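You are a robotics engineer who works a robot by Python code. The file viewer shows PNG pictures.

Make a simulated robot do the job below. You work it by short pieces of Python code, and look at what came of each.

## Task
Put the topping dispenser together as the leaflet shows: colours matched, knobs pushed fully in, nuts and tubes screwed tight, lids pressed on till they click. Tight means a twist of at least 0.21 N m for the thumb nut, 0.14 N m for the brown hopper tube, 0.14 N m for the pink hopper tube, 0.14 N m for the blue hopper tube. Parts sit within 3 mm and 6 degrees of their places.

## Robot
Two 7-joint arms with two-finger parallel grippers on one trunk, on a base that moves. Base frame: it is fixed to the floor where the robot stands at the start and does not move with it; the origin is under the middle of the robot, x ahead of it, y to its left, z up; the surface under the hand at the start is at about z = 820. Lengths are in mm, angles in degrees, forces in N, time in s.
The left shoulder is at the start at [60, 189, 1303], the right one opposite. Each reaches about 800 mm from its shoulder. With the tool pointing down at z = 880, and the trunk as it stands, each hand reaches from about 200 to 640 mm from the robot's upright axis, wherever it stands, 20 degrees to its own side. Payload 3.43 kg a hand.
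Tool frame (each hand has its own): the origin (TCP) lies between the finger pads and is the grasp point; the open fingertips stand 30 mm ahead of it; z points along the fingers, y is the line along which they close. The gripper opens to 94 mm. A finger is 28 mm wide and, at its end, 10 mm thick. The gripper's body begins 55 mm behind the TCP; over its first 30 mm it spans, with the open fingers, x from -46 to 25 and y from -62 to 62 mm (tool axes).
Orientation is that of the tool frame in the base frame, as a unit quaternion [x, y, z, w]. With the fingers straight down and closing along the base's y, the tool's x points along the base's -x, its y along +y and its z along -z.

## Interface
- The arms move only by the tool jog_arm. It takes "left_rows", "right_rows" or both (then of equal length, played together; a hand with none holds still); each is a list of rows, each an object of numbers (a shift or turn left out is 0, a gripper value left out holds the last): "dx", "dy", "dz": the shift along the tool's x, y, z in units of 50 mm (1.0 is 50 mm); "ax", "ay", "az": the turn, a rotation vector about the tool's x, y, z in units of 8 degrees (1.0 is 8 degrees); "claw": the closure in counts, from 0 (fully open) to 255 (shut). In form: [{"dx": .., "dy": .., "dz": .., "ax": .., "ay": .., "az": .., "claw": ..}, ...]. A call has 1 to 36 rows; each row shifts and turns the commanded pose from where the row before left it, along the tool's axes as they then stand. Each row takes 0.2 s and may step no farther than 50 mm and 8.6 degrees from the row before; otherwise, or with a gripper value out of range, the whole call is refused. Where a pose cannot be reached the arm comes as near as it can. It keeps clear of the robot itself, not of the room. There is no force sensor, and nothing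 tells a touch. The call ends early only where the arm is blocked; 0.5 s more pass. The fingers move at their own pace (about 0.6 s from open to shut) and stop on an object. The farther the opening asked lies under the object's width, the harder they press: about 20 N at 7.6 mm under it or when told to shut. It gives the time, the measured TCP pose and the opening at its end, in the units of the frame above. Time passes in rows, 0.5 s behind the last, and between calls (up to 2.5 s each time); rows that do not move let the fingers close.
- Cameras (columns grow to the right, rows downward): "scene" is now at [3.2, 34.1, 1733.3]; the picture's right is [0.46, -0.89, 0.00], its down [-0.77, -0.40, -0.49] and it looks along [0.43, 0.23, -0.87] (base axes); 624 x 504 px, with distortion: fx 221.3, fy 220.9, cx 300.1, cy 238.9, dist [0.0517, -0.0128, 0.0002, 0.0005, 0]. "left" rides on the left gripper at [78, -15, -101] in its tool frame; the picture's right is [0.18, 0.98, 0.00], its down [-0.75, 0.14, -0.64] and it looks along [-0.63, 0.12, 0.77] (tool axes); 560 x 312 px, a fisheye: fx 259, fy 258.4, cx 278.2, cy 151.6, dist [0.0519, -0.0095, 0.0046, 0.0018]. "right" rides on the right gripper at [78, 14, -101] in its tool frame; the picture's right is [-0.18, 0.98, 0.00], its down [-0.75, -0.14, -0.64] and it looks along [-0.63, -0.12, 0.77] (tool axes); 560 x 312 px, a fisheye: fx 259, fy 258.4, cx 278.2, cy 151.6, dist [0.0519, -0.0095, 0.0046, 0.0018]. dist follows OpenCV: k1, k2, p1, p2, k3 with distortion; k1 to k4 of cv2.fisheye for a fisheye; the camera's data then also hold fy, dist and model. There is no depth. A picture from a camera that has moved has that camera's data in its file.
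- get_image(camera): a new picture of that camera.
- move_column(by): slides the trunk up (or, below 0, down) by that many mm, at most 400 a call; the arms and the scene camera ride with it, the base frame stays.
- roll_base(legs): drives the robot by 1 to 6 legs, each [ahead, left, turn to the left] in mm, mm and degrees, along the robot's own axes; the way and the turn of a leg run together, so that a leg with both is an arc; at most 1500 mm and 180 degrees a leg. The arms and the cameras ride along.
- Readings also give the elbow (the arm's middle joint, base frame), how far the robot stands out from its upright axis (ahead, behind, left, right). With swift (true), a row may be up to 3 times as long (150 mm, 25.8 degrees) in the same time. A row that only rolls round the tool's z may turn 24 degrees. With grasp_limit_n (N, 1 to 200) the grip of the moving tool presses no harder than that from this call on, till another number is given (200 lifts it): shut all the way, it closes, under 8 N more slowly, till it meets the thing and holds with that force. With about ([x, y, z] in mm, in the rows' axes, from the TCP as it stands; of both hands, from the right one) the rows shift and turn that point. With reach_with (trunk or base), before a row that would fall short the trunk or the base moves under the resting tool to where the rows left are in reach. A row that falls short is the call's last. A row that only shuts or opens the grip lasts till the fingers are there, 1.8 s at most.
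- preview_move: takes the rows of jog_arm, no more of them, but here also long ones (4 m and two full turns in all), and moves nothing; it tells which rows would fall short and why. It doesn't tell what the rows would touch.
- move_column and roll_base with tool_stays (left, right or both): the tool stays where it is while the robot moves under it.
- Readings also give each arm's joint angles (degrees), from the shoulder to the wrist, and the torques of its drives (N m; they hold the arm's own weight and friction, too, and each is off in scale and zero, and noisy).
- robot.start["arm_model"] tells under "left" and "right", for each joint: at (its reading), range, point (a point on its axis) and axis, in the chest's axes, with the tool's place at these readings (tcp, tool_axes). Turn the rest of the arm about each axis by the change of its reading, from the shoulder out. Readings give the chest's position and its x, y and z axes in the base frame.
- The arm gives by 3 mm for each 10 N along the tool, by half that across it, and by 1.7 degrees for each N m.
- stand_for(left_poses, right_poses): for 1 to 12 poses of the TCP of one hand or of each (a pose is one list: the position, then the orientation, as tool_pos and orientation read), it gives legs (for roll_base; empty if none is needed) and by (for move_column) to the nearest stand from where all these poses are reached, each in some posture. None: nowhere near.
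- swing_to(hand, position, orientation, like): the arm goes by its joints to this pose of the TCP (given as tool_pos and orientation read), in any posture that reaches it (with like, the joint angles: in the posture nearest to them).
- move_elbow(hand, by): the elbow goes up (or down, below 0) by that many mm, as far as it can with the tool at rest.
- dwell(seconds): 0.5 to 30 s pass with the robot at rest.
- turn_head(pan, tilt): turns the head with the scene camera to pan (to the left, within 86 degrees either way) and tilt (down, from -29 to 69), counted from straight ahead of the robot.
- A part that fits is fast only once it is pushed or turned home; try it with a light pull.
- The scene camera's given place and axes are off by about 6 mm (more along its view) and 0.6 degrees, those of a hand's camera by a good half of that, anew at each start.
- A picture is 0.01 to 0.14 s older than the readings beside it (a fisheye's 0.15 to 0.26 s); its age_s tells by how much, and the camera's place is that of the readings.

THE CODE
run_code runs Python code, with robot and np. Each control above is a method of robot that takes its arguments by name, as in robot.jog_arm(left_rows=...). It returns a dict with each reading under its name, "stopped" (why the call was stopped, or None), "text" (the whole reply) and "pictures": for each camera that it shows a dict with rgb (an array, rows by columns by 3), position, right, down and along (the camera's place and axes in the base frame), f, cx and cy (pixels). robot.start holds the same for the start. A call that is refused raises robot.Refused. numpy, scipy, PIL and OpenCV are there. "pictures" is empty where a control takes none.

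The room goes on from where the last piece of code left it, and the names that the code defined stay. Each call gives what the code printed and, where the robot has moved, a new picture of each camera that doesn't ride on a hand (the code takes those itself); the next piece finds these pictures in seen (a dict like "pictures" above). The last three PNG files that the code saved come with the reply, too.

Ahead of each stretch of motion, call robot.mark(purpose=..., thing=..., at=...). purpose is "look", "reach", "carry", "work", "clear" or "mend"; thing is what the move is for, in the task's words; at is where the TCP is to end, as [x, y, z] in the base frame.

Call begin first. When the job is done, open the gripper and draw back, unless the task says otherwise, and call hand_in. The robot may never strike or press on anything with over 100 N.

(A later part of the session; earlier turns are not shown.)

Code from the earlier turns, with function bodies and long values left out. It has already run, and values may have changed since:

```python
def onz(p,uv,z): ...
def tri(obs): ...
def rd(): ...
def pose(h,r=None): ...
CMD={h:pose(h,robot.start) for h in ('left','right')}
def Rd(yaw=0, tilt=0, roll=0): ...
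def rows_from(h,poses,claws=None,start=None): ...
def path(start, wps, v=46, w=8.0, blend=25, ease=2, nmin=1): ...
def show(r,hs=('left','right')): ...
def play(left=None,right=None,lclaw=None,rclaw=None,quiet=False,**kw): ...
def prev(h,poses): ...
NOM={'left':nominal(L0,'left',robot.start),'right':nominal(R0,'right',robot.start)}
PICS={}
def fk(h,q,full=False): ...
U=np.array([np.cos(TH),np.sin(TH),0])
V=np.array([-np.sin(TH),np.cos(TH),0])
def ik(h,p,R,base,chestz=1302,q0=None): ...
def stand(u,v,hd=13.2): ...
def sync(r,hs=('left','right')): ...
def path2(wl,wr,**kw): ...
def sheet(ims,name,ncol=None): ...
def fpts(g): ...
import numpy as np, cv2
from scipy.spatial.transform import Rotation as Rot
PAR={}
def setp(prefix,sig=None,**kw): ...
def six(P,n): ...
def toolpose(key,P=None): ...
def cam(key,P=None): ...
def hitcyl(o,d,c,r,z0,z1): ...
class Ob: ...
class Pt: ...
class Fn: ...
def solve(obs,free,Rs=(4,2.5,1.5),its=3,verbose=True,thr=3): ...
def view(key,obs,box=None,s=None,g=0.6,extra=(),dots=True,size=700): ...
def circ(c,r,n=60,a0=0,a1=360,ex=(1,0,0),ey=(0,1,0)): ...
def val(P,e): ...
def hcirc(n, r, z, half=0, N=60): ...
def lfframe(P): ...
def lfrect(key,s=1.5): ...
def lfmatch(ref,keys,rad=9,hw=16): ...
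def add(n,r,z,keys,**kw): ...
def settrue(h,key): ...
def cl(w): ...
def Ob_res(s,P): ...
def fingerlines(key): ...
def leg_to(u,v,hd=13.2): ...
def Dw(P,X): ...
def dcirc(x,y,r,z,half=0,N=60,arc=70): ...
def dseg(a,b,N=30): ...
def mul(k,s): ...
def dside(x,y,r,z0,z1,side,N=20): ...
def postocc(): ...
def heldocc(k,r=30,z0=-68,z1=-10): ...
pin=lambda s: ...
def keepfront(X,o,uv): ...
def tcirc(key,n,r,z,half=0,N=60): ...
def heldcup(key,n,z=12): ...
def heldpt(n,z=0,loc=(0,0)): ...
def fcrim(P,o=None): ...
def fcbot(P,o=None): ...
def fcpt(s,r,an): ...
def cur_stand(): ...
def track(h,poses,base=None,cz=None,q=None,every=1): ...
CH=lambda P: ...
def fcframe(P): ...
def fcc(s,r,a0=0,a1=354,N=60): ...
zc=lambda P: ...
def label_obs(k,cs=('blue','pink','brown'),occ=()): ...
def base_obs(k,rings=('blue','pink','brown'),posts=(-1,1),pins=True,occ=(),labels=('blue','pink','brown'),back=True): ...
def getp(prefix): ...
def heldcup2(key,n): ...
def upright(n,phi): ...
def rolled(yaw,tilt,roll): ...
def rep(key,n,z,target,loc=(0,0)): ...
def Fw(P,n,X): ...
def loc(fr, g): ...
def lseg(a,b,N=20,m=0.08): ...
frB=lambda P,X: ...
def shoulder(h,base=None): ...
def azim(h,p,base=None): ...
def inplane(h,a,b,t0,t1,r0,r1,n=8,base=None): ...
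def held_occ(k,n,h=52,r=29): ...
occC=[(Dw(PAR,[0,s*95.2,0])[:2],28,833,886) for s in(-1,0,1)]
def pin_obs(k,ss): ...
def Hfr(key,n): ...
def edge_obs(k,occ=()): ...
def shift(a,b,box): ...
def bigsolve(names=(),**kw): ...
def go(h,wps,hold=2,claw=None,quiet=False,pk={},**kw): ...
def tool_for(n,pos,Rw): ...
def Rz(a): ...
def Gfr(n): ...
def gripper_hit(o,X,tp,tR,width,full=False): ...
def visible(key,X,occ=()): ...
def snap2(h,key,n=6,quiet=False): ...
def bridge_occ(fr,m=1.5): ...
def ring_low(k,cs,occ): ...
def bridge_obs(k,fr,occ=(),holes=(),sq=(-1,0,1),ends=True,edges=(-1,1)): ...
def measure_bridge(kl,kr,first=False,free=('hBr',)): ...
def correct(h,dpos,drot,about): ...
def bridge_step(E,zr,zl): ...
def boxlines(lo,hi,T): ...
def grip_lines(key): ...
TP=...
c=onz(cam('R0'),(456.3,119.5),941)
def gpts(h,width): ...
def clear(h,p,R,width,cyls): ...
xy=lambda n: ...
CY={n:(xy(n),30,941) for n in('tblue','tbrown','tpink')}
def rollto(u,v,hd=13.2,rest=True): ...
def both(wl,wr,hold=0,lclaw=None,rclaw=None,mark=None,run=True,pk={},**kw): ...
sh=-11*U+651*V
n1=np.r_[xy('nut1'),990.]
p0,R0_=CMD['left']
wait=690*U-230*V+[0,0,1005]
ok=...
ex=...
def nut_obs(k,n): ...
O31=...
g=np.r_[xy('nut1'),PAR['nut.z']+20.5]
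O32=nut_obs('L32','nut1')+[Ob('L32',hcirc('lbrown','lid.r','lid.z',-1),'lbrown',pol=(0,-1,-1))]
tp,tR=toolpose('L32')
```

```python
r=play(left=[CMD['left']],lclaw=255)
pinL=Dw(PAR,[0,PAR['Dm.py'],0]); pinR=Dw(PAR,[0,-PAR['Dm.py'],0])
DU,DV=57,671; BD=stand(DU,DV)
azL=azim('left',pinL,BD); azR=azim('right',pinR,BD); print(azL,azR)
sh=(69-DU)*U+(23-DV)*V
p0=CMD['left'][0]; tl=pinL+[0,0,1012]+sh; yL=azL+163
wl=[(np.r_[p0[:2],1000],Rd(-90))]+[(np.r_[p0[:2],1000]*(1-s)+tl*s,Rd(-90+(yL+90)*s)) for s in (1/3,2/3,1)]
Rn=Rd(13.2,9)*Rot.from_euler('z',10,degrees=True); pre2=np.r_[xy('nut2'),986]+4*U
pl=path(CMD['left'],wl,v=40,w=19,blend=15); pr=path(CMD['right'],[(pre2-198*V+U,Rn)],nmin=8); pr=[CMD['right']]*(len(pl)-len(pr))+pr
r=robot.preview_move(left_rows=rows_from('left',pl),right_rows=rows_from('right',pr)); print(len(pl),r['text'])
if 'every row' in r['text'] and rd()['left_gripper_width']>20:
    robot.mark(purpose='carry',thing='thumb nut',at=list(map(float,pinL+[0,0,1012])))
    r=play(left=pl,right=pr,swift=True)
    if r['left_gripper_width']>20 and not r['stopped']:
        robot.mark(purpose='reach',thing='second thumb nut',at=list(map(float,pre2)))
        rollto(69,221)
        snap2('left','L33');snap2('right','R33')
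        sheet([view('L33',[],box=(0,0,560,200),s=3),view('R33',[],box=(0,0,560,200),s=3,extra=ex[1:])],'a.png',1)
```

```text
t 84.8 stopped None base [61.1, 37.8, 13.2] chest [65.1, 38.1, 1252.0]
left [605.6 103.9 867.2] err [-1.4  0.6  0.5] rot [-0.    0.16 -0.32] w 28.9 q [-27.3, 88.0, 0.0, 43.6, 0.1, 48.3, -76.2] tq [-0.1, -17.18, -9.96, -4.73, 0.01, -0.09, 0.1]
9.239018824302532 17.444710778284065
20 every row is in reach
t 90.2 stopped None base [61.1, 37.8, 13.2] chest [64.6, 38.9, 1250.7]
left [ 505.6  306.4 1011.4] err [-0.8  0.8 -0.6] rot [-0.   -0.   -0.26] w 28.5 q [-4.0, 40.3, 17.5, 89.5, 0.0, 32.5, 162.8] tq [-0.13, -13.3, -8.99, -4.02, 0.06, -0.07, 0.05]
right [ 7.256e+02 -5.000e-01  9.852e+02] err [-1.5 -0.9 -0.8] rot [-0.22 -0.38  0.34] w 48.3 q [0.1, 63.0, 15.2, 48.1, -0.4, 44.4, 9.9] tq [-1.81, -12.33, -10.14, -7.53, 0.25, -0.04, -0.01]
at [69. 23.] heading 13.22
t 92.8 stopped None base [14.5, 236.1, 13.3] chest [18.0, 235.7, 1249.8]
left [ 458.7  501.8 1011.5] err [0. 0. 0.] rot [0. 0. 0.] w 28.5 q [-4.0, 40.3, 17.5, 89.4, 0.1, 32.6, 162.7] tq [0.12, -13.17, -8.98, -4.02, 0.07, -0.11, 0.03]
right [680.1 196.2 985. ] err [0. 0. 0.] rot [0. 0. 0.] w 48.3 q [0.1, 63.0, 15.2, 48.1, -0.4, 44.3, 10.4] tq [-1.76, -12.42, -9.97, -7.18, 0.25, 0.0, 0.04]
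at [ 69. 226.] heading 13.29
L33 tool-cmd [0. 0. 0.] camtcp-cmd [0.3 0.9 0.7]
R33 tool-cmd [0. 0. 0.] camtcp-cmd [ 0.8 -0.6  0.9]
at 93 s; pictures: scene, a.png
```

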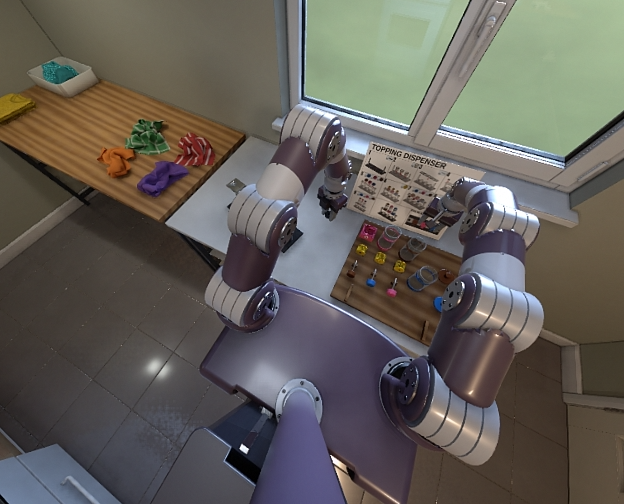

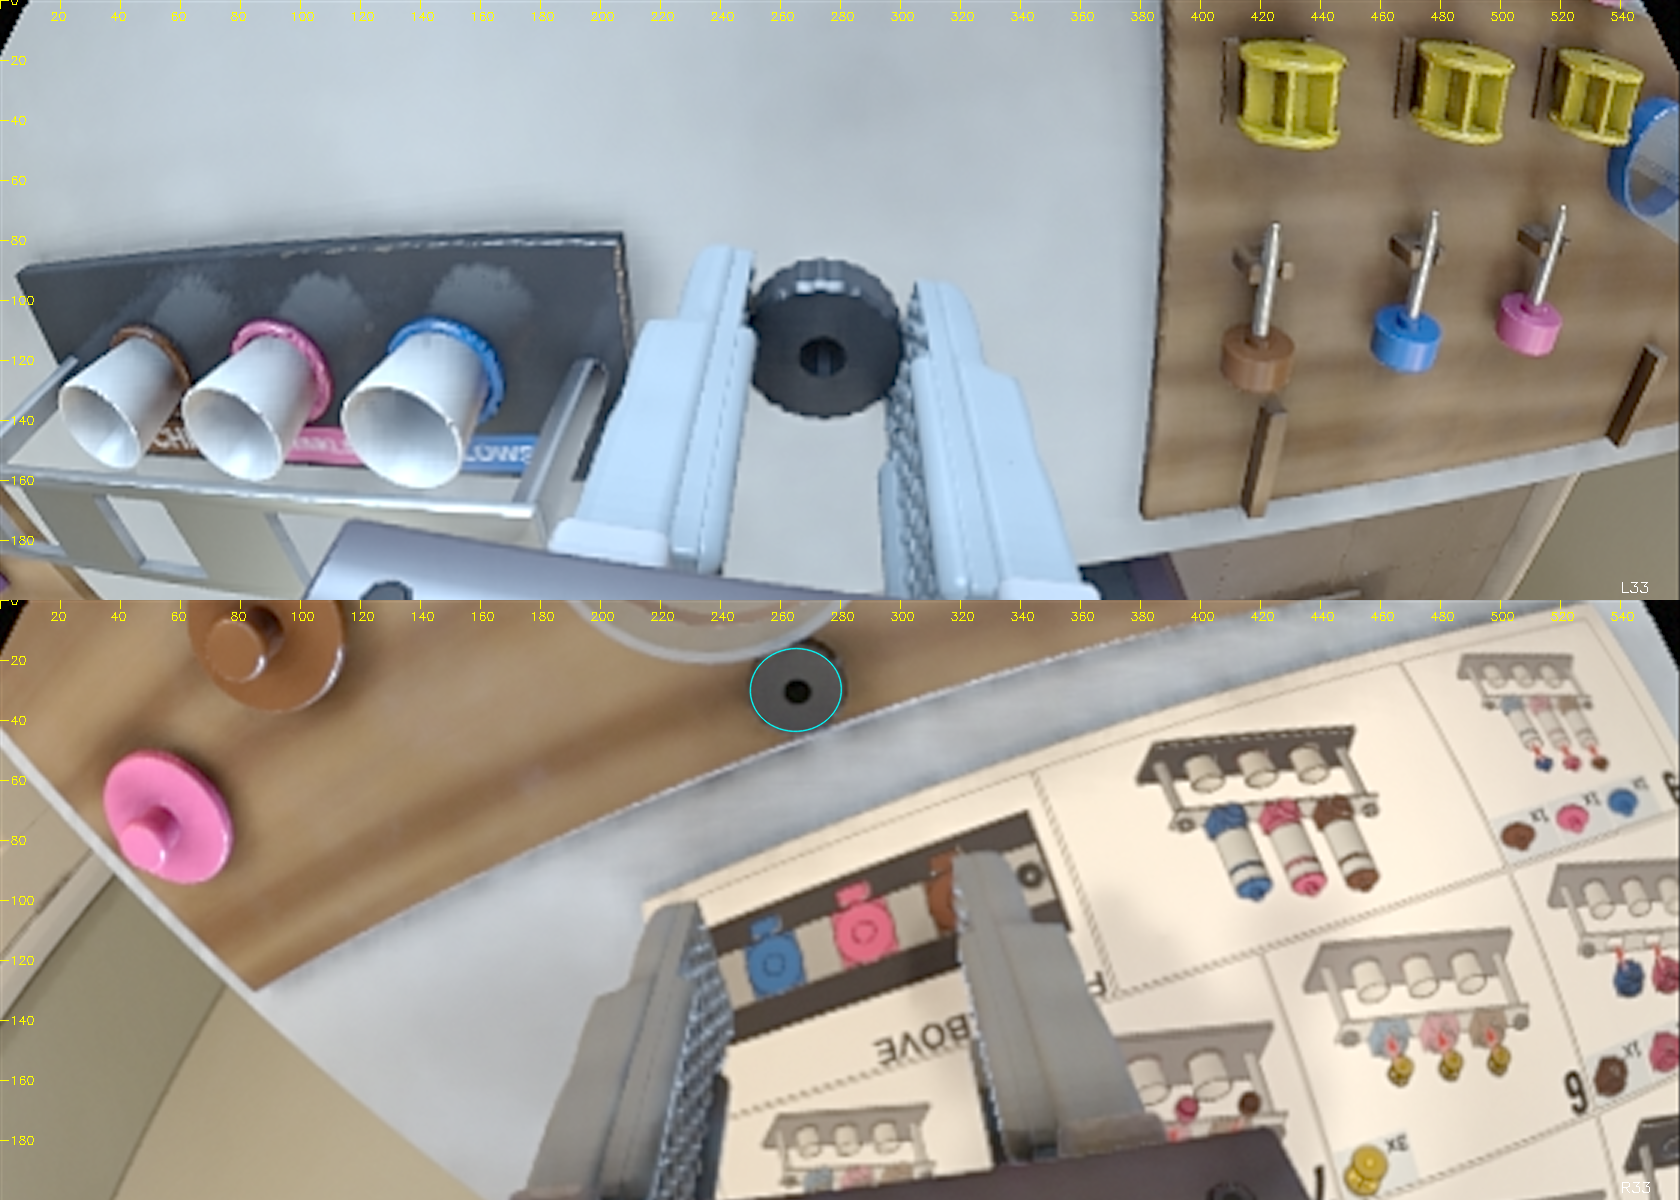

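```python
O33=nut_obs('R33','nut2')[:2]+[Ob('R33',hcirc('lbrown','lid.r','lid.z',-1),'lbrown',pol=(0,-1,-1)),Ob('R33',hcirc('lpink','lid.r','lid.z',-1),'lpink',pol=(1,0,1)),Ob('R33',hcirc('tbrown','tube.r','tube.z',-1),'tbrown',pol=(1,1,1))]
O33[-1].bias='bias.tube'
solve(O33,['R33','nut2'],Rs=(3,2,1.5)); settrue('right','R33')
c2=np.r_[xy('nut2'),PAR['nut.z']-4.5]
for tilt in (2,3,4,5,6):
    Rg=Rd(13.2,tilt)*Rot.from_euler('z',10,degrees=True); g=c2-25*Rg.apply([0,0,1])
    Rm=Rd(13.2,tilt+1.5)*Rot.from_euler('z',10,degrees=True)
    ps=path(CMD['right'],[(g+[0,0,45],Rm),(g,Rg)],v=28,blend=10)
    t=robot.preview_move(right_rows=rows_from('right',ps))['text']
    print(tilt,t[:120],min(clear('right',p,R,48,CY)['tbrown'] for p,R in ps))
    if 'every row' in t: break
```

```text
R33 x=-0.16(0.17) y=-0.15(0.17) z=0.20(0.43) a=-0.02(0.06) b=0.04(0.06) c=-0.01(0.05)
nut2 x=677.85(0.24) y=192.11(0.28)
settrue right [ 0.24 -0.43  0.65] [-0.13  0.08 -0.08]
2 every row is in reach 16.1
at 93 s; pictures: scene
```

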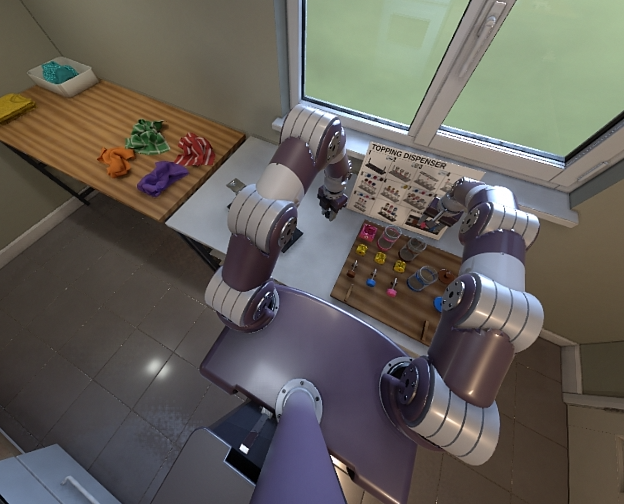

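```python
tilt=3.5
Rg=Rd(13.2,tilt)*Rot.from_euler('z',10,degrees=True); g=c2-25*Rg.apply([0,0,1]); Rm=Rd(13.2,tilt+1.5)*Rot.from_euler('z',10,degrees=True)
ps=path(CMD['right'],[(g+[0,0,45],Rm),(g,Rg)],v=28,blend=10); track('right',ps,every=2); print(min(clear('right',p,R,48,CY)['tbrown'] for p,R in ps))
robot.mark(purpose='reach',thing='second thumb nut',at=list(map(float,g)))
r=play(right=ps+[ps[-1]]*2)
snap2('right','R34'); O34=nut_obs('R34','nut2')[:2]+[Ob('R34',hcirc('lpink','lid.r','lid.z',-1),'lpink',pol=(1,0,1))]; solve(O34,['R34'],Rs=(4,3,2),thr=1.5)
tp,tR=toolpose('R34'); print('nut in tool',tR.inv().apply(c2-tp))
sheet([view('R34',O34,box=(200,50,360,200),s=5)],'a.png')
```

```text
0 [680. 195. 978.] [-0. 65. 14. 47. -1. 45. 11.] 0.0
2 [678. 193. 938.] [ 0. 73. 12. 42. -0. 47. 10.] 0.0
4 [676. 192. 890.] [ 0. 86.  7. 33. -0. 51. 10.] 0.0
6 [676. 192. 867.] [ 0. 95.  1. 27. -0. 54. 10.] 0.0
13.7
t 95.0 stopped None base [14.5, 236.1, 13.3] chest [19.0, 235.8, 1249.9]
right [676.  192.5 866.3] err [-0.4  0.7 -0.3] rot [ 0.11 -0.24 -0.22] w 48.3 q [0.4, 91.9, 3.5, 28.4, 0.0, 52.3, 9.8] tq [-2.08, -13.04, -9.82, -6.93, 0.19, 0.01, 0.01]
R34 tool-cmd [-0.4  0.7 -0.3] camtcp-cmd [ 1.2  1.1 -0.8]
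R34 x=0.31(0.46) y=0.41(0.32) z=0.97(0.46) a=-0.07(0.06) b=-0.00(0.07) c=0.03(0.07)
nut in tool [ 0.9442643  -1.28244499 25.30414388]
at 95 s; pictures: scene, a.png
```

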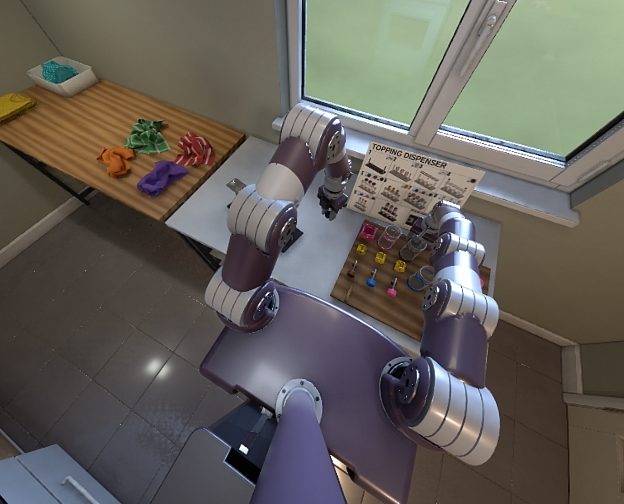

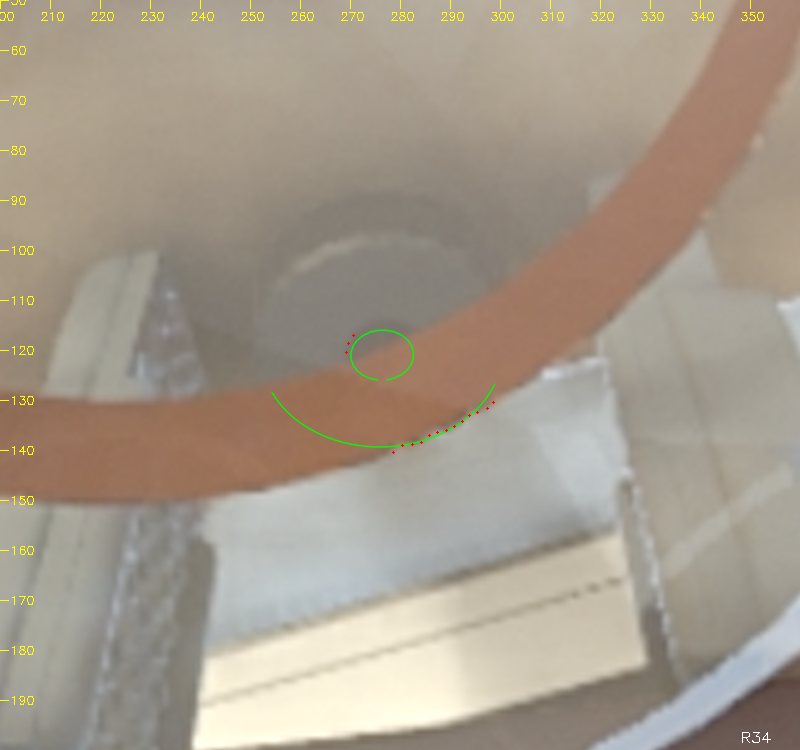

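```python
r=play(right=[CMD['right']],rclaw=255)
sh=(69-DU)*U+(226-DV)*V
p0=CMD['right'][0]; tr=pinR+[0,0,1012]+sh; yR=azR+163
top_=np.r_[p0[:2],992]; Rt=Rd(13.2,9)*Rot.from_euler('z',10,degrees=True)
wr=[(p0+[0,0,45],Rm),(top_,Rt)]+[(top_*(1-s)+tr*s,Rd(13.2,9*(1-s))*Rot.from_euler('z',10-(yR-3.2)*s,degrees=True)) for s in (1/3,2/3,1)]
pr=path(CMD['right'],wr,v=38,w=18,blend=12); print(min(clear('right',p,R,29,CY)['tbrown'] for p,R in pr))
r=prev('right',pr)
if 'every row' in r['text'] and rd()['right_gripper_width']>20:
    robot.mark(purpose='carry',thing='thumb nuts',at=list(map(float,pinR+[0,0,1012])))
    r=play(right=pr,swift=True)
    if r['right_gripper_width']>20 and not r['stopped']:
        rollto(DU,DV)
        snap2('left','L35');snap2('right','R35')
        sheet([view('L35',[],box=(0,0,560,200),s=3),view('R35',[],box=(0,0,560,200),s=3)],'a.png',1)
```

```text
t 96.1 stopped None base [14.5, 236.1, 13.3] chest [19.0, 235.8, 1249.9]
right [676.4 192.6 866.5] err [ 0.   0.8 -0.1] rot [-0.01 -0.01 -0.22] w 27.9 q [0.4, 92.6, 2.8, 27.7, 0.0, 53.1, 9.8] tq [-1.74, -13.29, -9.62, -7.09, 0.2, 0.07, -0.01]
14.9
every row is in reach
t 100.3 stopped None base [14.5, 236.1, 13.3] chest [18.4, 235.9, 1250.5]
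right [ 457.9  174.3 1011.8] err [ 0.4  1.8 -0.2] rot [0.34 0.23 0.13] w 27.4 q [-4.3, 24.7, 32.2, 100.3, 0.8, 22.8, -163.7] tq [-1.98, -7.69, -7.95, -4.74, 0.31, 0.04, -0.06]
at [ 69. 226.] heading 13.3
t 103.7 stopped None base [-99.2, 666.5, 13.4] chest [-95.4, 664.7, 1251.6]
left [ 347.2  930.5 1012. ] err [0. 0. 0.] rot [0. 0. 0.] w 28.5 q [-4.0, 39.8, 18.9, 88.3, 0.1, 32.9, 162.7] tq [-0.19, -13.24, -9.06, -3.97, -0.02, -0.14, 0.12]
right [ 345.2  601.1 1011.4] err [0. 0. 0.] rot [0. 0. 0.] w 26.9 q [-4.3, 24.5, 32.3, 100.4, 0.4, 22.5, -163.3] tq [-1.9, -7.67, -7.77, -4.31, 0.34, 0.12, -0.06]
at [ 56. 670.] heading 13.11
L35 tool-cmd [0. 0. 0.] camtcp-cmd [ 0.6 -2.1  0.5]
R35 tool-cmd [0. 0. 0.] camtcp-cmd [ 0.2  0.7 -0.1]
at 104 s; pictures: scene, a.png
```

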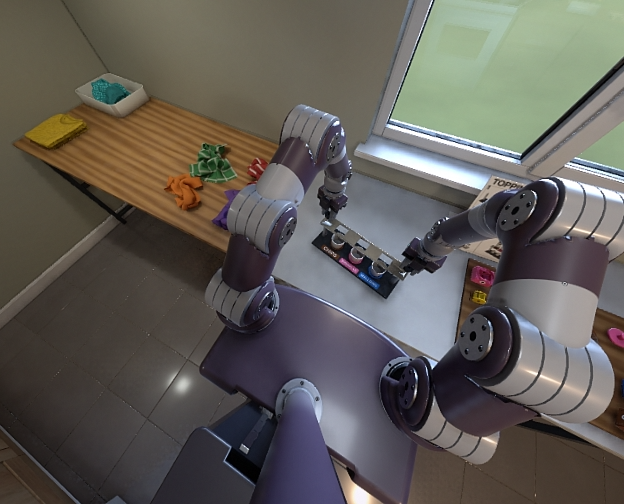

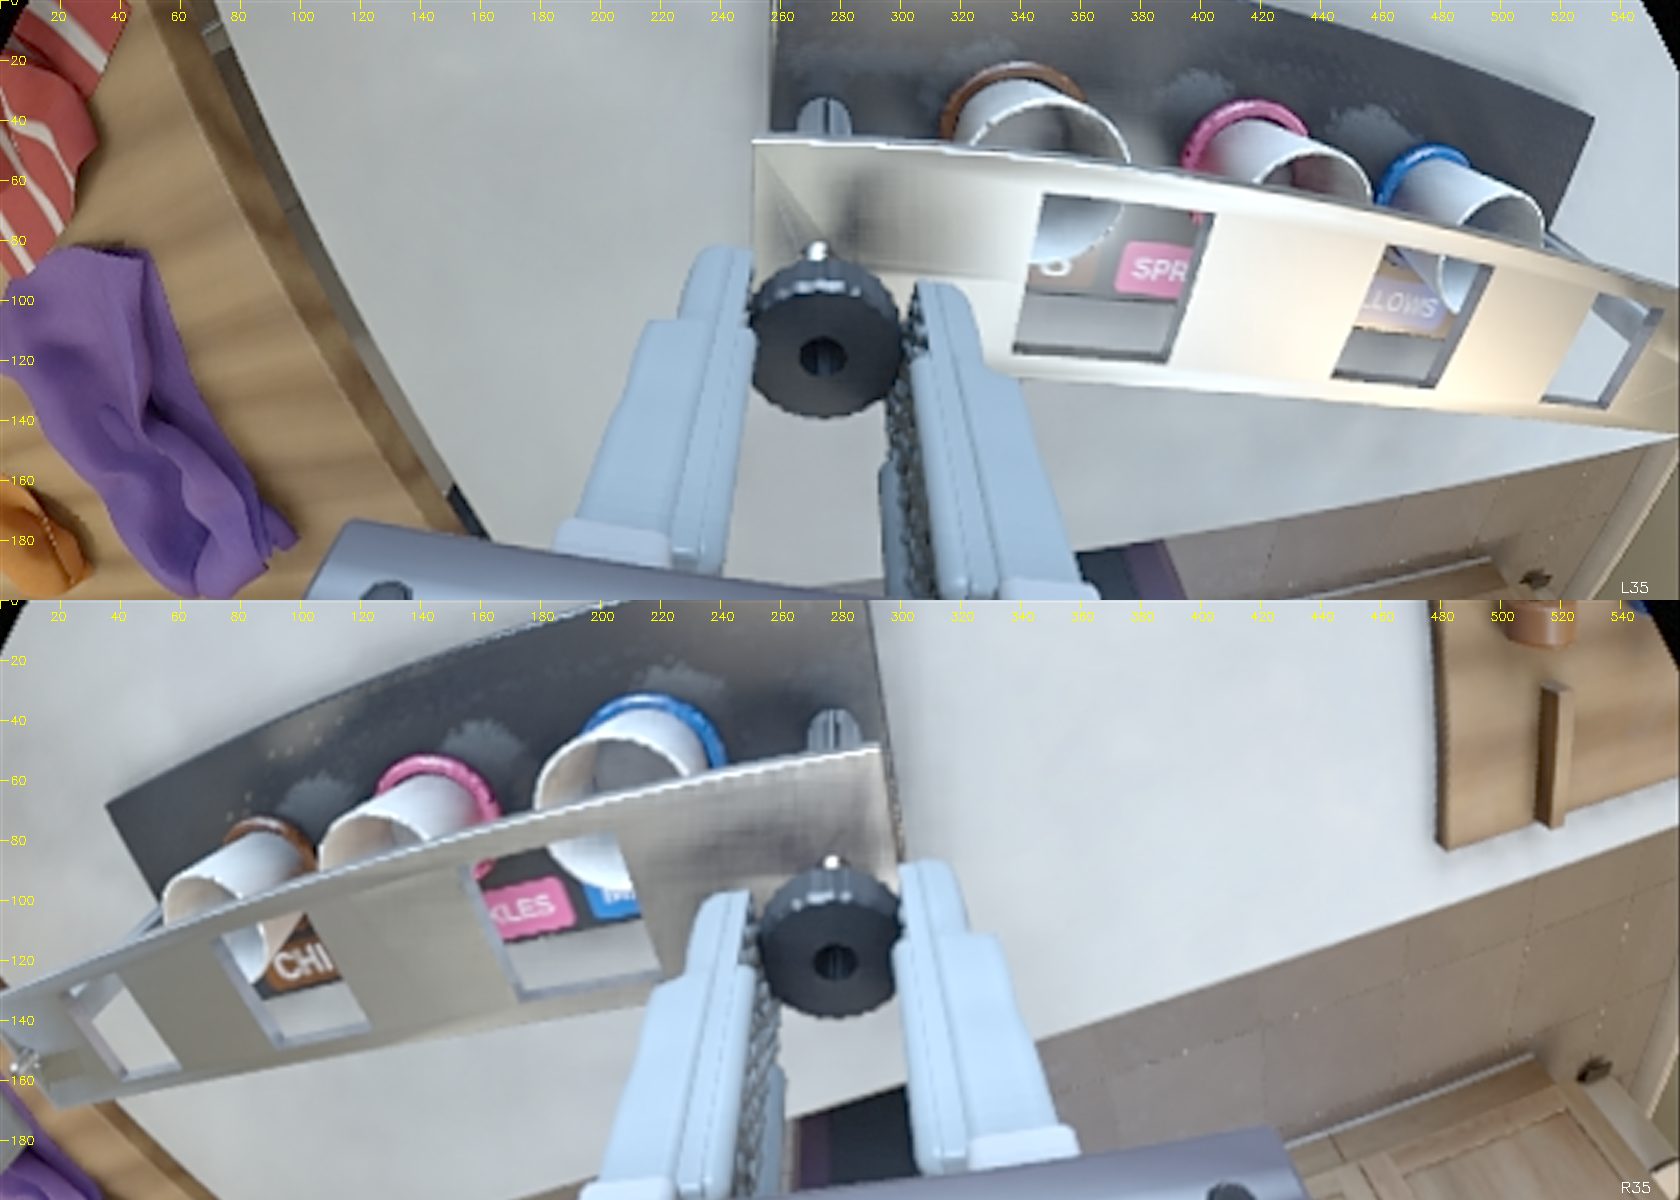

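```python
setp('Bw',x=(345.3,1),y=(768.4,1),z=(948.9,1),yaw=(-0.45,0.3),a=(0,0.05),b=(0,0.05)); frW=Gfr('Bw')
def nut_occ(k):
    tp,_=toolpose(k); return [(tp[:2],16,tp[2]-38,tp[2]-18)]
def disp_obs(k,occ=(),sq=(-1,0,1),rings=('blue','pink','brown'),cups=('cupP','cupQ','cupR'),labels=('blue','pink','brown'),bridge=True):
    occ=list(occ); oc=occC+[bridge_occ(frW)]+occ; o=cam(k)['position']; out=[]
    if bridge: out+=bridge_obs(k,frW,sq=sq,occ=occ)
    cv=[Ob(k,hcirc(n,'cup.r','cupP.z'),n,pol=(1,1,1),occ=[bridge_occ(frW)]+occ+postocc()) for n in cups]
    for c in cv: c.bias='bias.cup'
    out+=cv+label_obs(k,labels,oc)+ring_low(k,rings,oc)+edge_obs(k,oc)
    ol=o[0]-PAR['D.x']
    for s,e in ((1,'Dm.hx'),(-1,'Dm.hx2')):
        z='Dm.zt' if ol*s>64 else 'Dm.zb'
        out.append(Ob(k,dseg((mul(e,s),mul('Dm.hy',-.97),z),(mul(e,s),mul('Dm.hy',.97),z),60),'long',occ=oc+postocc(),pol=(-s,-s,-s)))
    return out
O35=disp_obs('L35',nut_occ('L35'))+disp_obs('R35',nut_occ('R35'))
solve(O35,['L35','R35','Bw'],Rs=(4,3,2,1.5))
setp('nut',r=(14,0.3),rh=(4,0.5),hk=(10.5,2))
def heldnut(k,n,b=0,new=True):
    if new: setp(n,x=(0,3),y=(0,1),z=(20.5,1.0),a=(0,0.5),b=(b,1))
    o=[Ob(k,tcirc(k,n,'nut.r',0,-1),pol=(-1,-1,-1)),Ob(k,tcirc(k,n,'nut.rh',0,N=24),R=2),Ob(k,tcirc(k,n,'nut.r','nut.hk',1),pol=(-1,-1,-1))]
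    return o
HN=heldnut('L35','nL')+heldnut('R35','nR',3.5)+heldnut('L33','nL',new=False); solve(HN,['nL','nR','nut.r','nut.rh','nut.hk'],Rs=(4,3,2))
sheet([view('L35',O35+HN,box=(220,0,560,150),s=4.5),view('R35',O35+HN,box=(0,0,340,180),s=4.5)],'a.png',1)
sheet([view(k,HN,box=(240,75,310,145),s=10) for k in ('L35','R35')],'b.png')
```

```text
L35 x=0.95(0.17) y=2.81(0.12) z=-0.46(0.22) a=0.11(0.04) b=-0.11(0.05) c=-0.10(0.03)
R35 x=0.78(0.16) y=0.78(0.12) z=-0.11(0.23) a=0.09(0.04) b=0.03(0.05) c=0.04(0.03)
Bw x=344.89(0.10) y=768.21(0.10) z=948.40(0.13) yaw=-0.35(0.04) a=-0.04(0.04) b=-0.00(0.05)
nL x=0.39(0.45) y=0.13(0.10) z=19.90(0.71) a=0.01(0.43) b=0.98(0.64)
nR x=0.61(0.49) y=-0.11(0.13) z=20.84(0.75) a=0.02(0.47) b=4.19(0.73)
nut.r =14.18(0.12)
nut.rh =4.22(0.06)
nut.hk =11.31(0.37)
at 104 s; pictures: a.png, b.png
```

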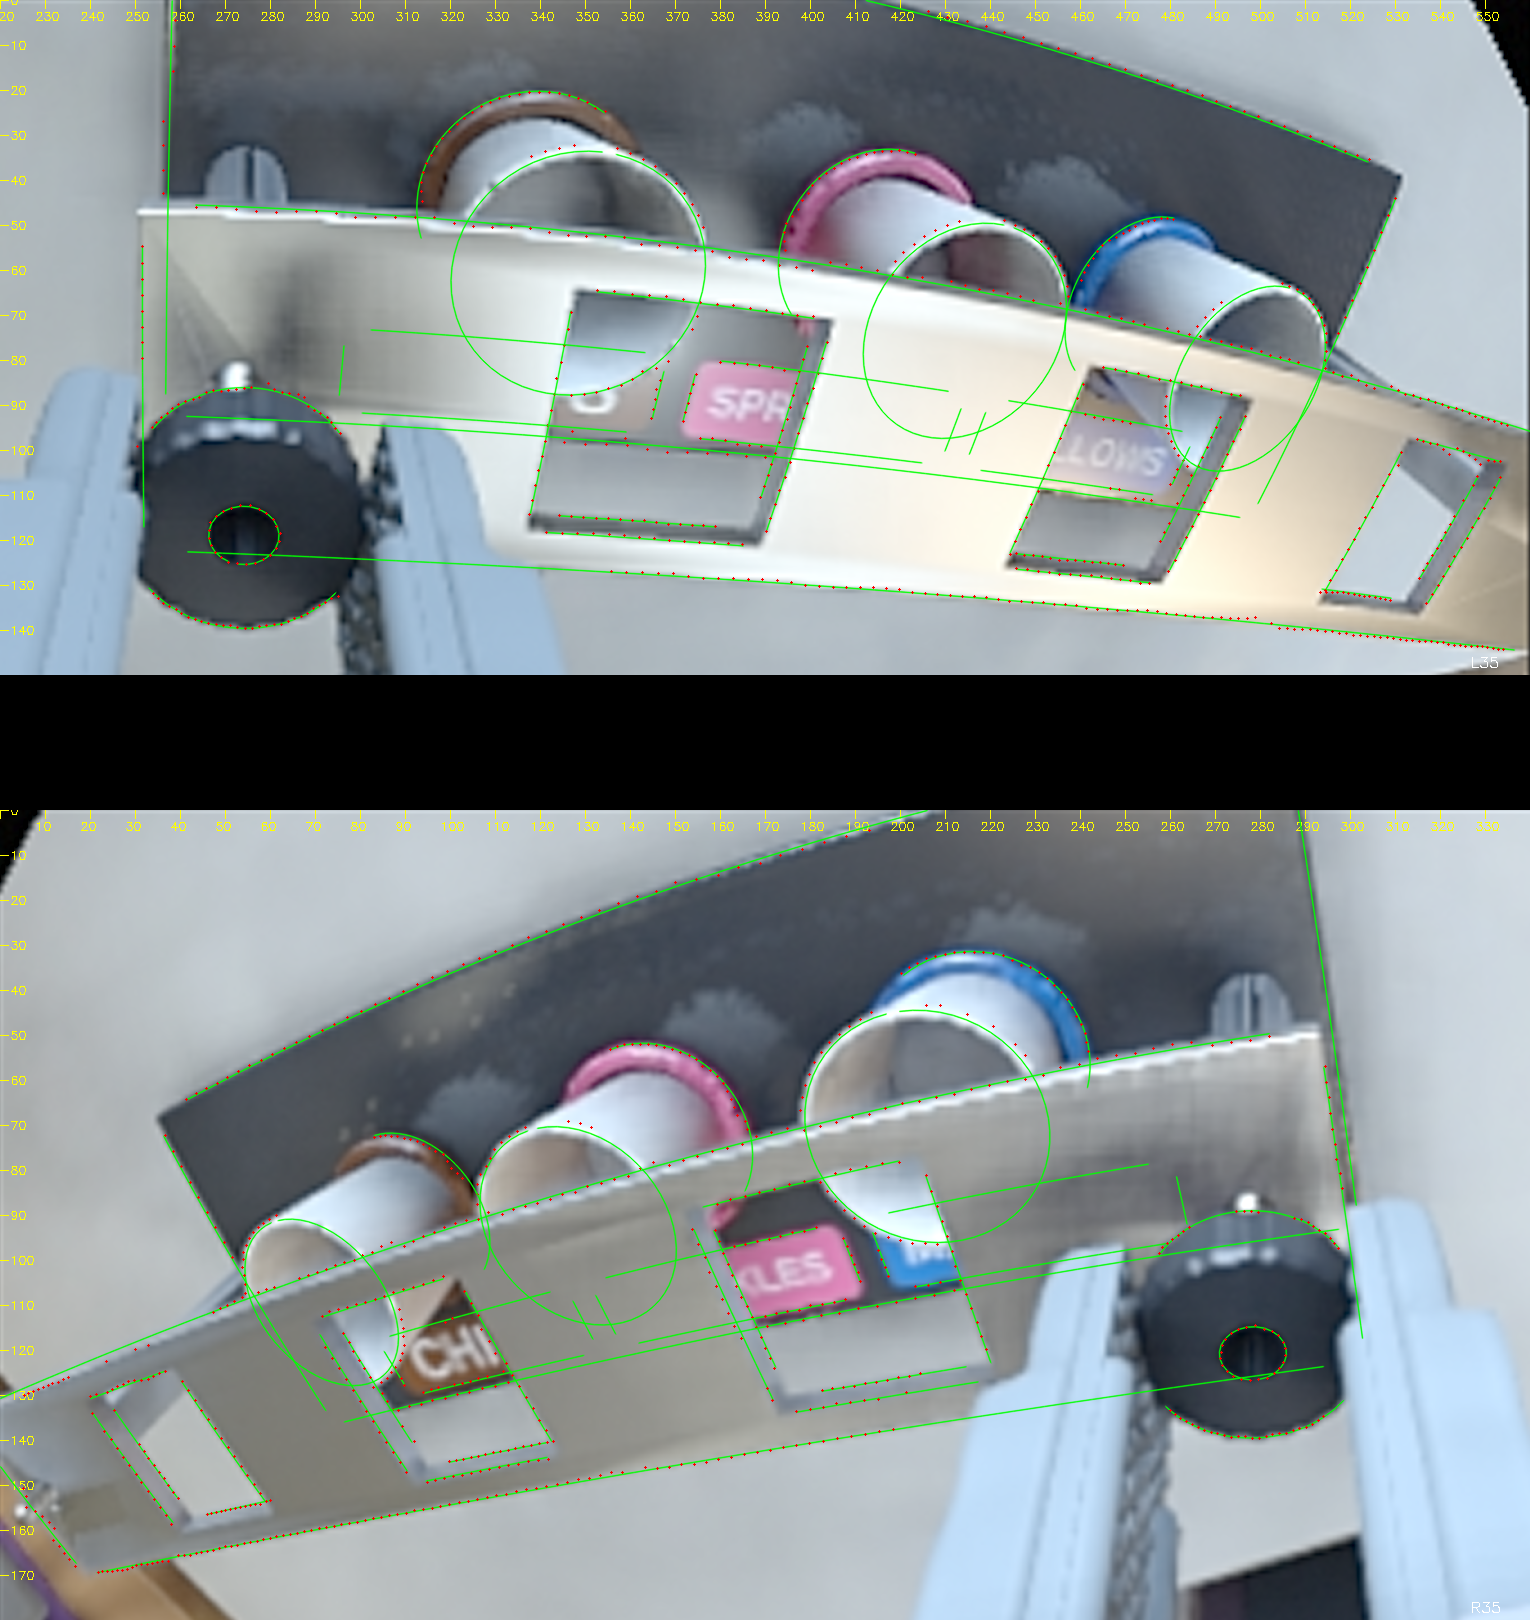

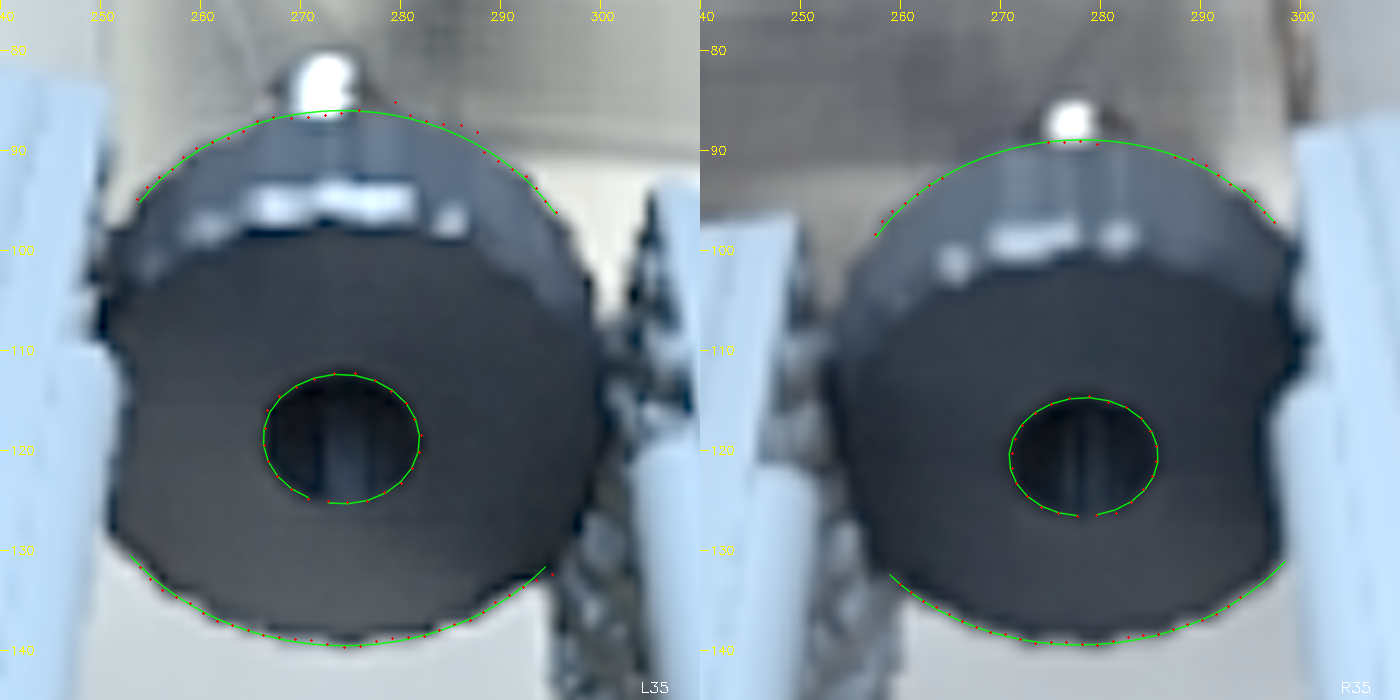

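```python
PAR['nL.b']=0.2;PAR['nR.b']=3.7;PAR['nL.a']=PAR['nR.a']=0
def axis_pose(n,c,psi):
    Q=Rot.from_rotvec(np.radians([PAR[n+'.a'],PAR[n+'.b'],0])); R=Rd(psi)*Q.inv()
    return np.array(c,float)-R.apply([PAR[n+'.x'],PAR[n+'.y'],PAR[n+'.z']]),R
settrue('left','L35');settrue('right','R35')
CEN={'left':Dw(PAR,[0,PAR['Dm.py'],978.2]),'right':Dw(PAR,[0,-PAR['Dm.py'],978.2])}; PSI={'left':yL,'right':yR}; NM={'left':'nL','right':'nR'}
AX={h:CEN[h][:2].copy() for h in CEN}
ok=both([axis_pose('nL',CEN['left'],yL)],[axis_pose('nR',CEN['right'],yR)],hold=2,mark=('carry','thumb nuts',CEN['left']+[0,0,20]),v=10,ease=1)
def meas_nuts(i,hs=('left','right'),refit=False):
    E={}
    for h in hs:
        k=h[0].upper()+str(i); snap2(h,k,quiet=True); O=disp_obs(k,nut_occ(k)); solve(O,[k],Rs=(4,3,2),verbose=False); PICS[k]['obs']=O
        if refit:
            n=NM[h]+'t'; setp(n,x=(PAR[NM[h]+'.x'],1),y=(PAR[NM[h]+'.y'],1),z=(PAR[NM[h]+'.z'],1),a=(0,0.3),b=(PAR[NM[h]+'.b'],0.3)); o=heldnut(k,n,new=False); solve(o,[n],Rs=(3,2)); PICS[k]['obs']=O+o
        E[h]=rep(k,NM[h],0,np.r_[AX[h],0])
    return E
E=meas_nuts(36)
```

```text
settrue left [ 1.27  1.78 -0.21] [ 0.04 -0.12 -0.15]
settrue right [ 0.88  1.14 -0.18] [0.12 0.04 0.03]
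4 every row is in reach
t 104.8 stopped None base [-99.2, 666.5, 13.4] chest [-95.5, 665.0, 1251.6]
left [345.  932.9 997.6] err [-1.5 -1.  -0.5] rot [-0.01  0.03 -0.03] w 28.5 q [-3.7, 41.4, 19.6, 87.7, 0.1, 31.5, 162.7] tq [-0.11, -12.87, -9.22, -4.24, 0.05, -0.08, 0.05]
right [342.6 601.1 999.2] err [-2.3 -1.8  0.2] rot [-0.33  0.31  0.02] w 26.9 q [-4.2, 28.5, 31.4, 97.2, 1.8, 26.6, -164.7] tq [-1.76, -7.87, -7.82, -4.7, 0.26, 0.29, -0.01]
L36 part-target [-5.4000e-01 -5.9000e-01  9.7768e+02] axis lean deg [ 0.14 -0.03] true-cmd [-0.58 -0.58 -0.52]
R36 part-target [-4.0000e-02 -2.2000e-01  9.7802e+02] axis lean deg [-0.14 -0.13] true-cmd [ 0.01 -0.18 -0.18]
at 105 s; pictures: scene
```

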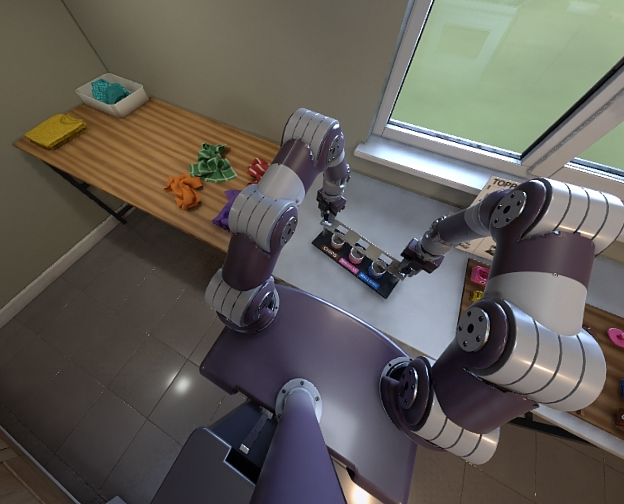

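```python
np.set_printoptions(suppress=True,precision=2,linewidth=160)
def jac(h,r):
    q=np.array(r[h+'_joint angles'],float); p,M=fk(h,q); J=np.zeros((6,7)); C=np.array(r['chest axes']).T
    for i in range(7):
        d=q.copy(); d[i]+=0.01; p2,M2=fk(h,d); J[:3,i]=C@(p2-p)/1000/np.radians(0.01); J[3:,i]=C@Rot.from_matrix(M2@M.T).as_rotvec()/np.radians(0.01)
    return J
TQ0={}
SIGT=np.array([0.3,0.35,0.25,0.2,0.06,0.07,0.04])
def tare(*hs):
    for h in hs or ('left','right'): TQ0[h]=np.array(rd()[h+'_joint torques'])
def force(h,r=None):
    # force (N) and twist (Nm) that the tool exerts on the thing
    r=r or rd(); J=jac(h,r); dt=np.array(r[h+'_joint torques'])-TQ0[h]; A=J.T/SIGT[:,None]
    W=np.diag([1/30]*3+[1/0.15,1/0.15,1/1.0]); w=np.linalg.solve(A.T@A+W@W,A.T@(dt/SIGT))
    print(h,'F',np.round(w[:3],1),'M',np.round(w[3:],2),'tq7',r[h+'_joint torques'][6],'q7',r[h+'_joint angles'][6]); return w
tare()
for h in CEN: CEN[h]=CEN[h]-np.r_[E[h][:2],0]*0.9+[0,0,-5]
ok=both([axis_pose('nL',CEN['left'],yL)],[axis_pose('nR',CEN['right'],yR)],hold=2,mark=('carry','thumb nuts',CEN['left']+[0,0,20]),v=1.8,ease=0)
force('left');force('right')
E=meas_nuts(37,refit=True)
```

```text
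5 every row is in reach
t 105.8 stopped None base [-99.2, 666.5, 13.4] chest [-95.4, 665.0, 1251.6]
left [346.4 934.8 993. ] err [-0.6  0.4 -0.1] rot [-0.01  0.03 -0.03] w 28.5 q [-3.6, 42.1, 19.7, 87.3, 0.1, 31.0, 162.6] tq [-0.11, -13.49, -8.88, -3.68, 0.01, -0.1, 0.1]
right [343.9 602.7 993.7] err [-1.  -0.4 -0.3] rot [-0.33  0.31  0.02] w 26.9 q [-4.2, 29.1, 31.7, 96.9, 1.9, 26.0, -164.8] tq [-2.08, -8.28, -7.88, -4.31, 0.18, 0.27, 0.06]
left F [-1.2 -0.   0.3] M [ 0.1  -0.18  0.04] tq7 0.1 q7 162.6
right F [-0.8 -0.2  0.7] M [-0.11 -0.18 -0.03] tq7 0.06 q7 -164.8
nLt x=1.03(0.30) y=0.09(0.12) z=19.20(0.46) a=0.07(0.29) b=0.29(0.29)
L37 part-target [  0.83   0.14 972.64] axis lean deg [ 0.14 -0.04] true-cmd [ 0.3  -0.38 -0.56]
nRt x=0.92(0.38) y=-0.04(0.11) z=20.50(0.55) a=-0.00(0.29) b=3.79(0.29)
R37 part-target [  0.02  -0.5  973.06] axis lean deg [-0.14 -0.16] true-cmd [ 0.04 -0.64 -0.14]
at 106 s; pictures: scene
```

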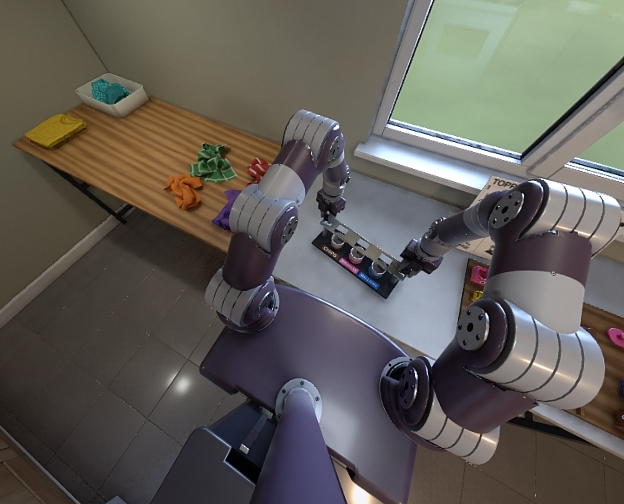

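```python
for h in CEN: CEN[h]=CEN[h]-np.r_[E[h][:2],0]*0.5+[0,0,-4]
ok=both([axis_pose('nL',CEN['left'],yL)],[axis_pose('nR',CEN['right'],yR)],hold=2,v=1.8,ease=0)
force('left');force('right')
E=meas_nuts(38,refit=True)
```

```text
5 every row is in reach
t 106.9 stopped None base [-99.2, 666.5, 13.4] chest [-95.9, 664.9, 1251.7]
left [345.9 933.6 991.8] err [-0.6 -0.7  2.7] rot [-0.01  0.03 -0.03] w 28.6 q [-3.7, 42.4, 19.8, 87.1, 0.1, 30.7, 162.7] tq [1.06, -11.96, -7.95, -3.06, -0.22, 0.11, 0.08]
right [344.  602.8 990.3] err [-0.9 -0.6  0.3] rot [-0.33  0.08  0.02] w 26.9 q [-4.2, 29.7, 31.9, 96.6, 2.1, 25.5, -165.0] tq [-0.91, -7.7, -7.73, -4.25, 0.07, 0.07, -0.04]
left F [-2.2  2.4 -2.1] M [ 0.03 -0.12  0.03] tq7 0.08 q7 162.7
right F [ 0.4 -2.2 -1.3] M [ 0.08 -0.16  0.02] tq7 -0.04 q7 -165.0
nLt x=0.80(0.28) y=0.02(0.11) z=19.53(0.43) a=-0.02(0.29) b=0.33(0.29)
L38 part-target [  0.35  -0.5  970.2 ] axis lean deg [ 0.21 -0.01] true-cmd [ 0.21 -0.96  1.  ]
nRt x=0.76(0.43) y=-0.03(0.12) z=20.80(0.61) a=-0.03(0.29) b=3.90(0.29)
R38 part-target [ -0.32   0.03 969.25] axis lean deg [-0.05 -0.02] true-cmd [-0.32 -0.41  0.05]
at 107 s; pictures: scene
```

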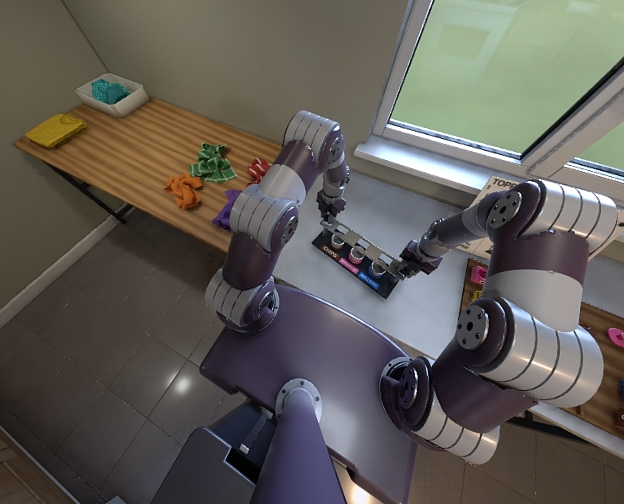

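```python
def screw(dpsi,dz,w=15,hold=2,hs=None,quiet=True):
    hs=hs or list(dpsi); n=int(np.ceil(max(abs(dpsi[h]) for h in hs)/w))+1; P={}
    wt=np.ones(n); wt[0]=wt[-1]=0.5; s=np.cumsum(wt)/wt.sum()
    for h in hs:
        P[h]=[axis_pose(NM[h],CEN[h]+[0,0,dz[h]*t],PSI[h]+dpsi[h]*t) for t in s]; P[h]+=[P[h][-1]]*hold
        CEN[h]=CEN[h]+[0,0,dz[h]]; PSI[h]+=dpsi[h]
    r=play(**P,swift=True,quiet=quiet)
    for h in hs:
        p,R=pose(h); print(h,'err',p-CMD[h][0],'rot',np.degrees((R*CMD[h][1].inv()).as_rotvec()),'w',r[h+'_gripper_width'],end=' '); force(h)
    return r
CEN['left']+=[0.3,-0.35,0]; CEN['right']+=[0,0.3,-0.7]
robot.mark(purpose='work',thing='thumb nuts',at=list(map(float,CMD['left'][0])))
r=screw({'left':-130,'right':-130},{'left':-1.0,'right':-1.0})
E=meas_nuts(39,refit=True)
sheet([view('L39',PICS['L39']['obs'],box=(140,0,420,200),s=3),view('R39',PICS['R39']['obs'],box=(140,0,420,200),s=3)],'a.png')
```

```text
left err [-1.27 -0.34  3.2 ] rot [-0.09  0.04 -0.04] w 28.6 left F [ 0.  -1.2 -5.8] M [ 0.01 -0.14 -0.02] tq7 0.03 q7 33.0
right err [-0.14 -0.7   1.56] rot [ 0.12  0.09 -0.23] w 26.9 right F [-5.1 -1.5 -2.7] M [-0.07 -0.55 -0.1 ] tq7 0.09 q7 -42.3
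nLt x=0.36(0.24) y=0.09(0.10) z=20.20(0.39) a=-0.07(0.29) b=0.28(0.29)
L39 part-target [ -0.72  -1.09 970.04] axis lean deg [ 0.06 -0.16] true-cmd [-1.11 -1.15  1.84]
nRt x=0.59(0.29) y=-0.10(0.12) z=21.04(0.46) a=-0.03(0.29) b=3.83(0.29)
R39 part-target [ -0.23   0.11 969.46] axis lean deg [ 0.04 -0.14] true-cmd [-0.27 -0.58  1.97]
at 109 s; pictures: scene, a.png
```

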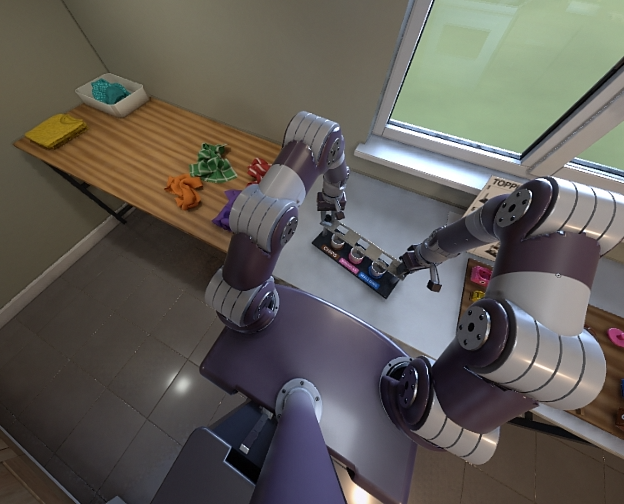

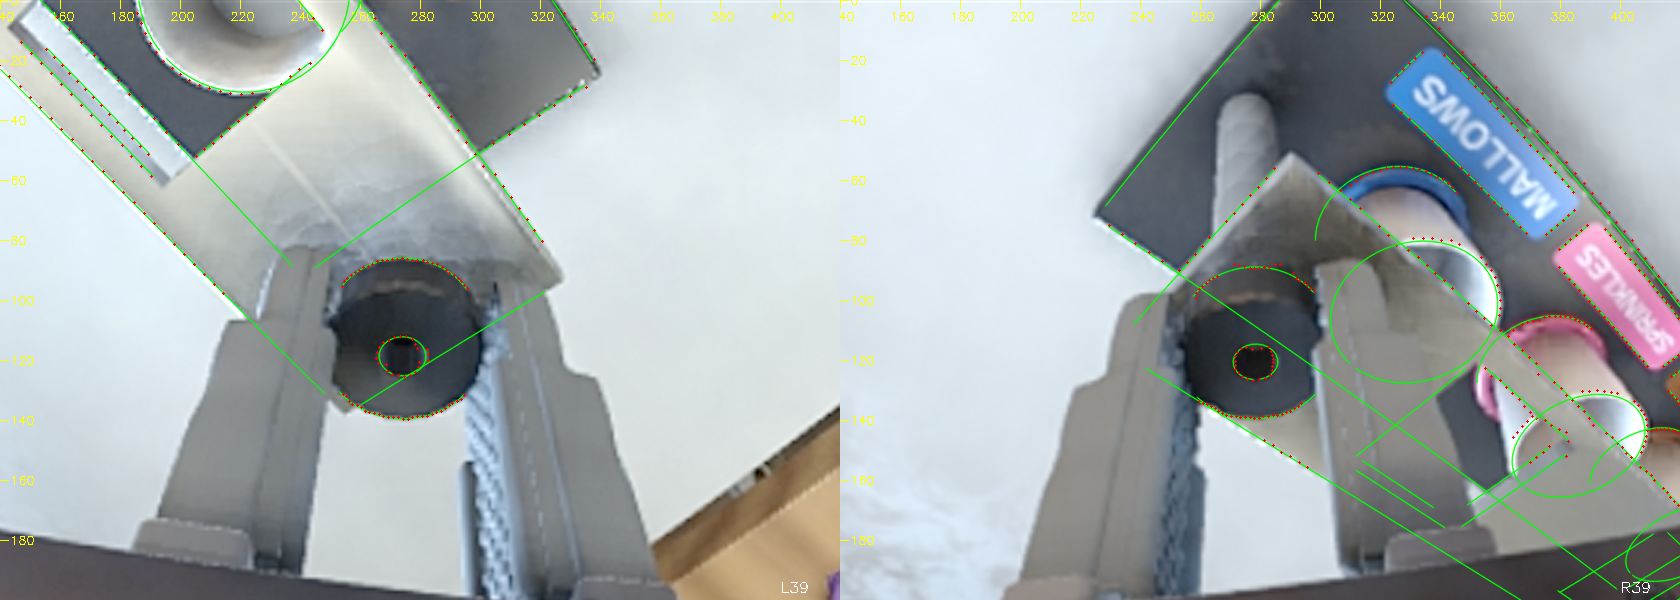

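```python
r=screw({'left':-195,'right':-195},{'left':-0.3,'right':-0.5})
E=meas_nuts(40,refit=True)
sheet([view('L40',PICS['L40']['obs'],box=(140,0,560,200),s=3),view('R40',PICS['R40']['obs'],box=(0,0,420,200),s=3)],'a.png',1)
```

```text
left err [-0.9  -1.09  1.1 ] rot [-0.13  0.24 -0.06] w 28.6 left F [-1.  -1.3 -2.4] M [ 0.11 -0.04  0.04] tq7 0.11 q7 -162.4
right err [-1.16 -2.44  1.16] rot [-0.07  0.12 -0.28] w 26.9 right F [ 1.6  0.1 -2.7] M [-0.14 -0.21 -0.01] tq7 0.05 q7 165.5
nLt x=0.45(0.27) y=0.08(0.10) z=19.90(0.42) a=0.00(0.29) b=0.34(0.29)
L40 part-target [  0.76  -0.57 968.58] axis lean deg [-0.41  0.08] true-cmd [ 0.53 -0.72  0.68]
nRt x=0.38(0.48) y=-0.20(0.14) z=21.44(0.68) a=-0.02(0.29) b=3.83(0.29)
R40 part-target [ -0.41  -0.1  968.  ] axis lean deg [0.06 0.25] true-cmd [-0.45 -0.95  1.  ]
at 113 s; pictures: scene, a.png
```

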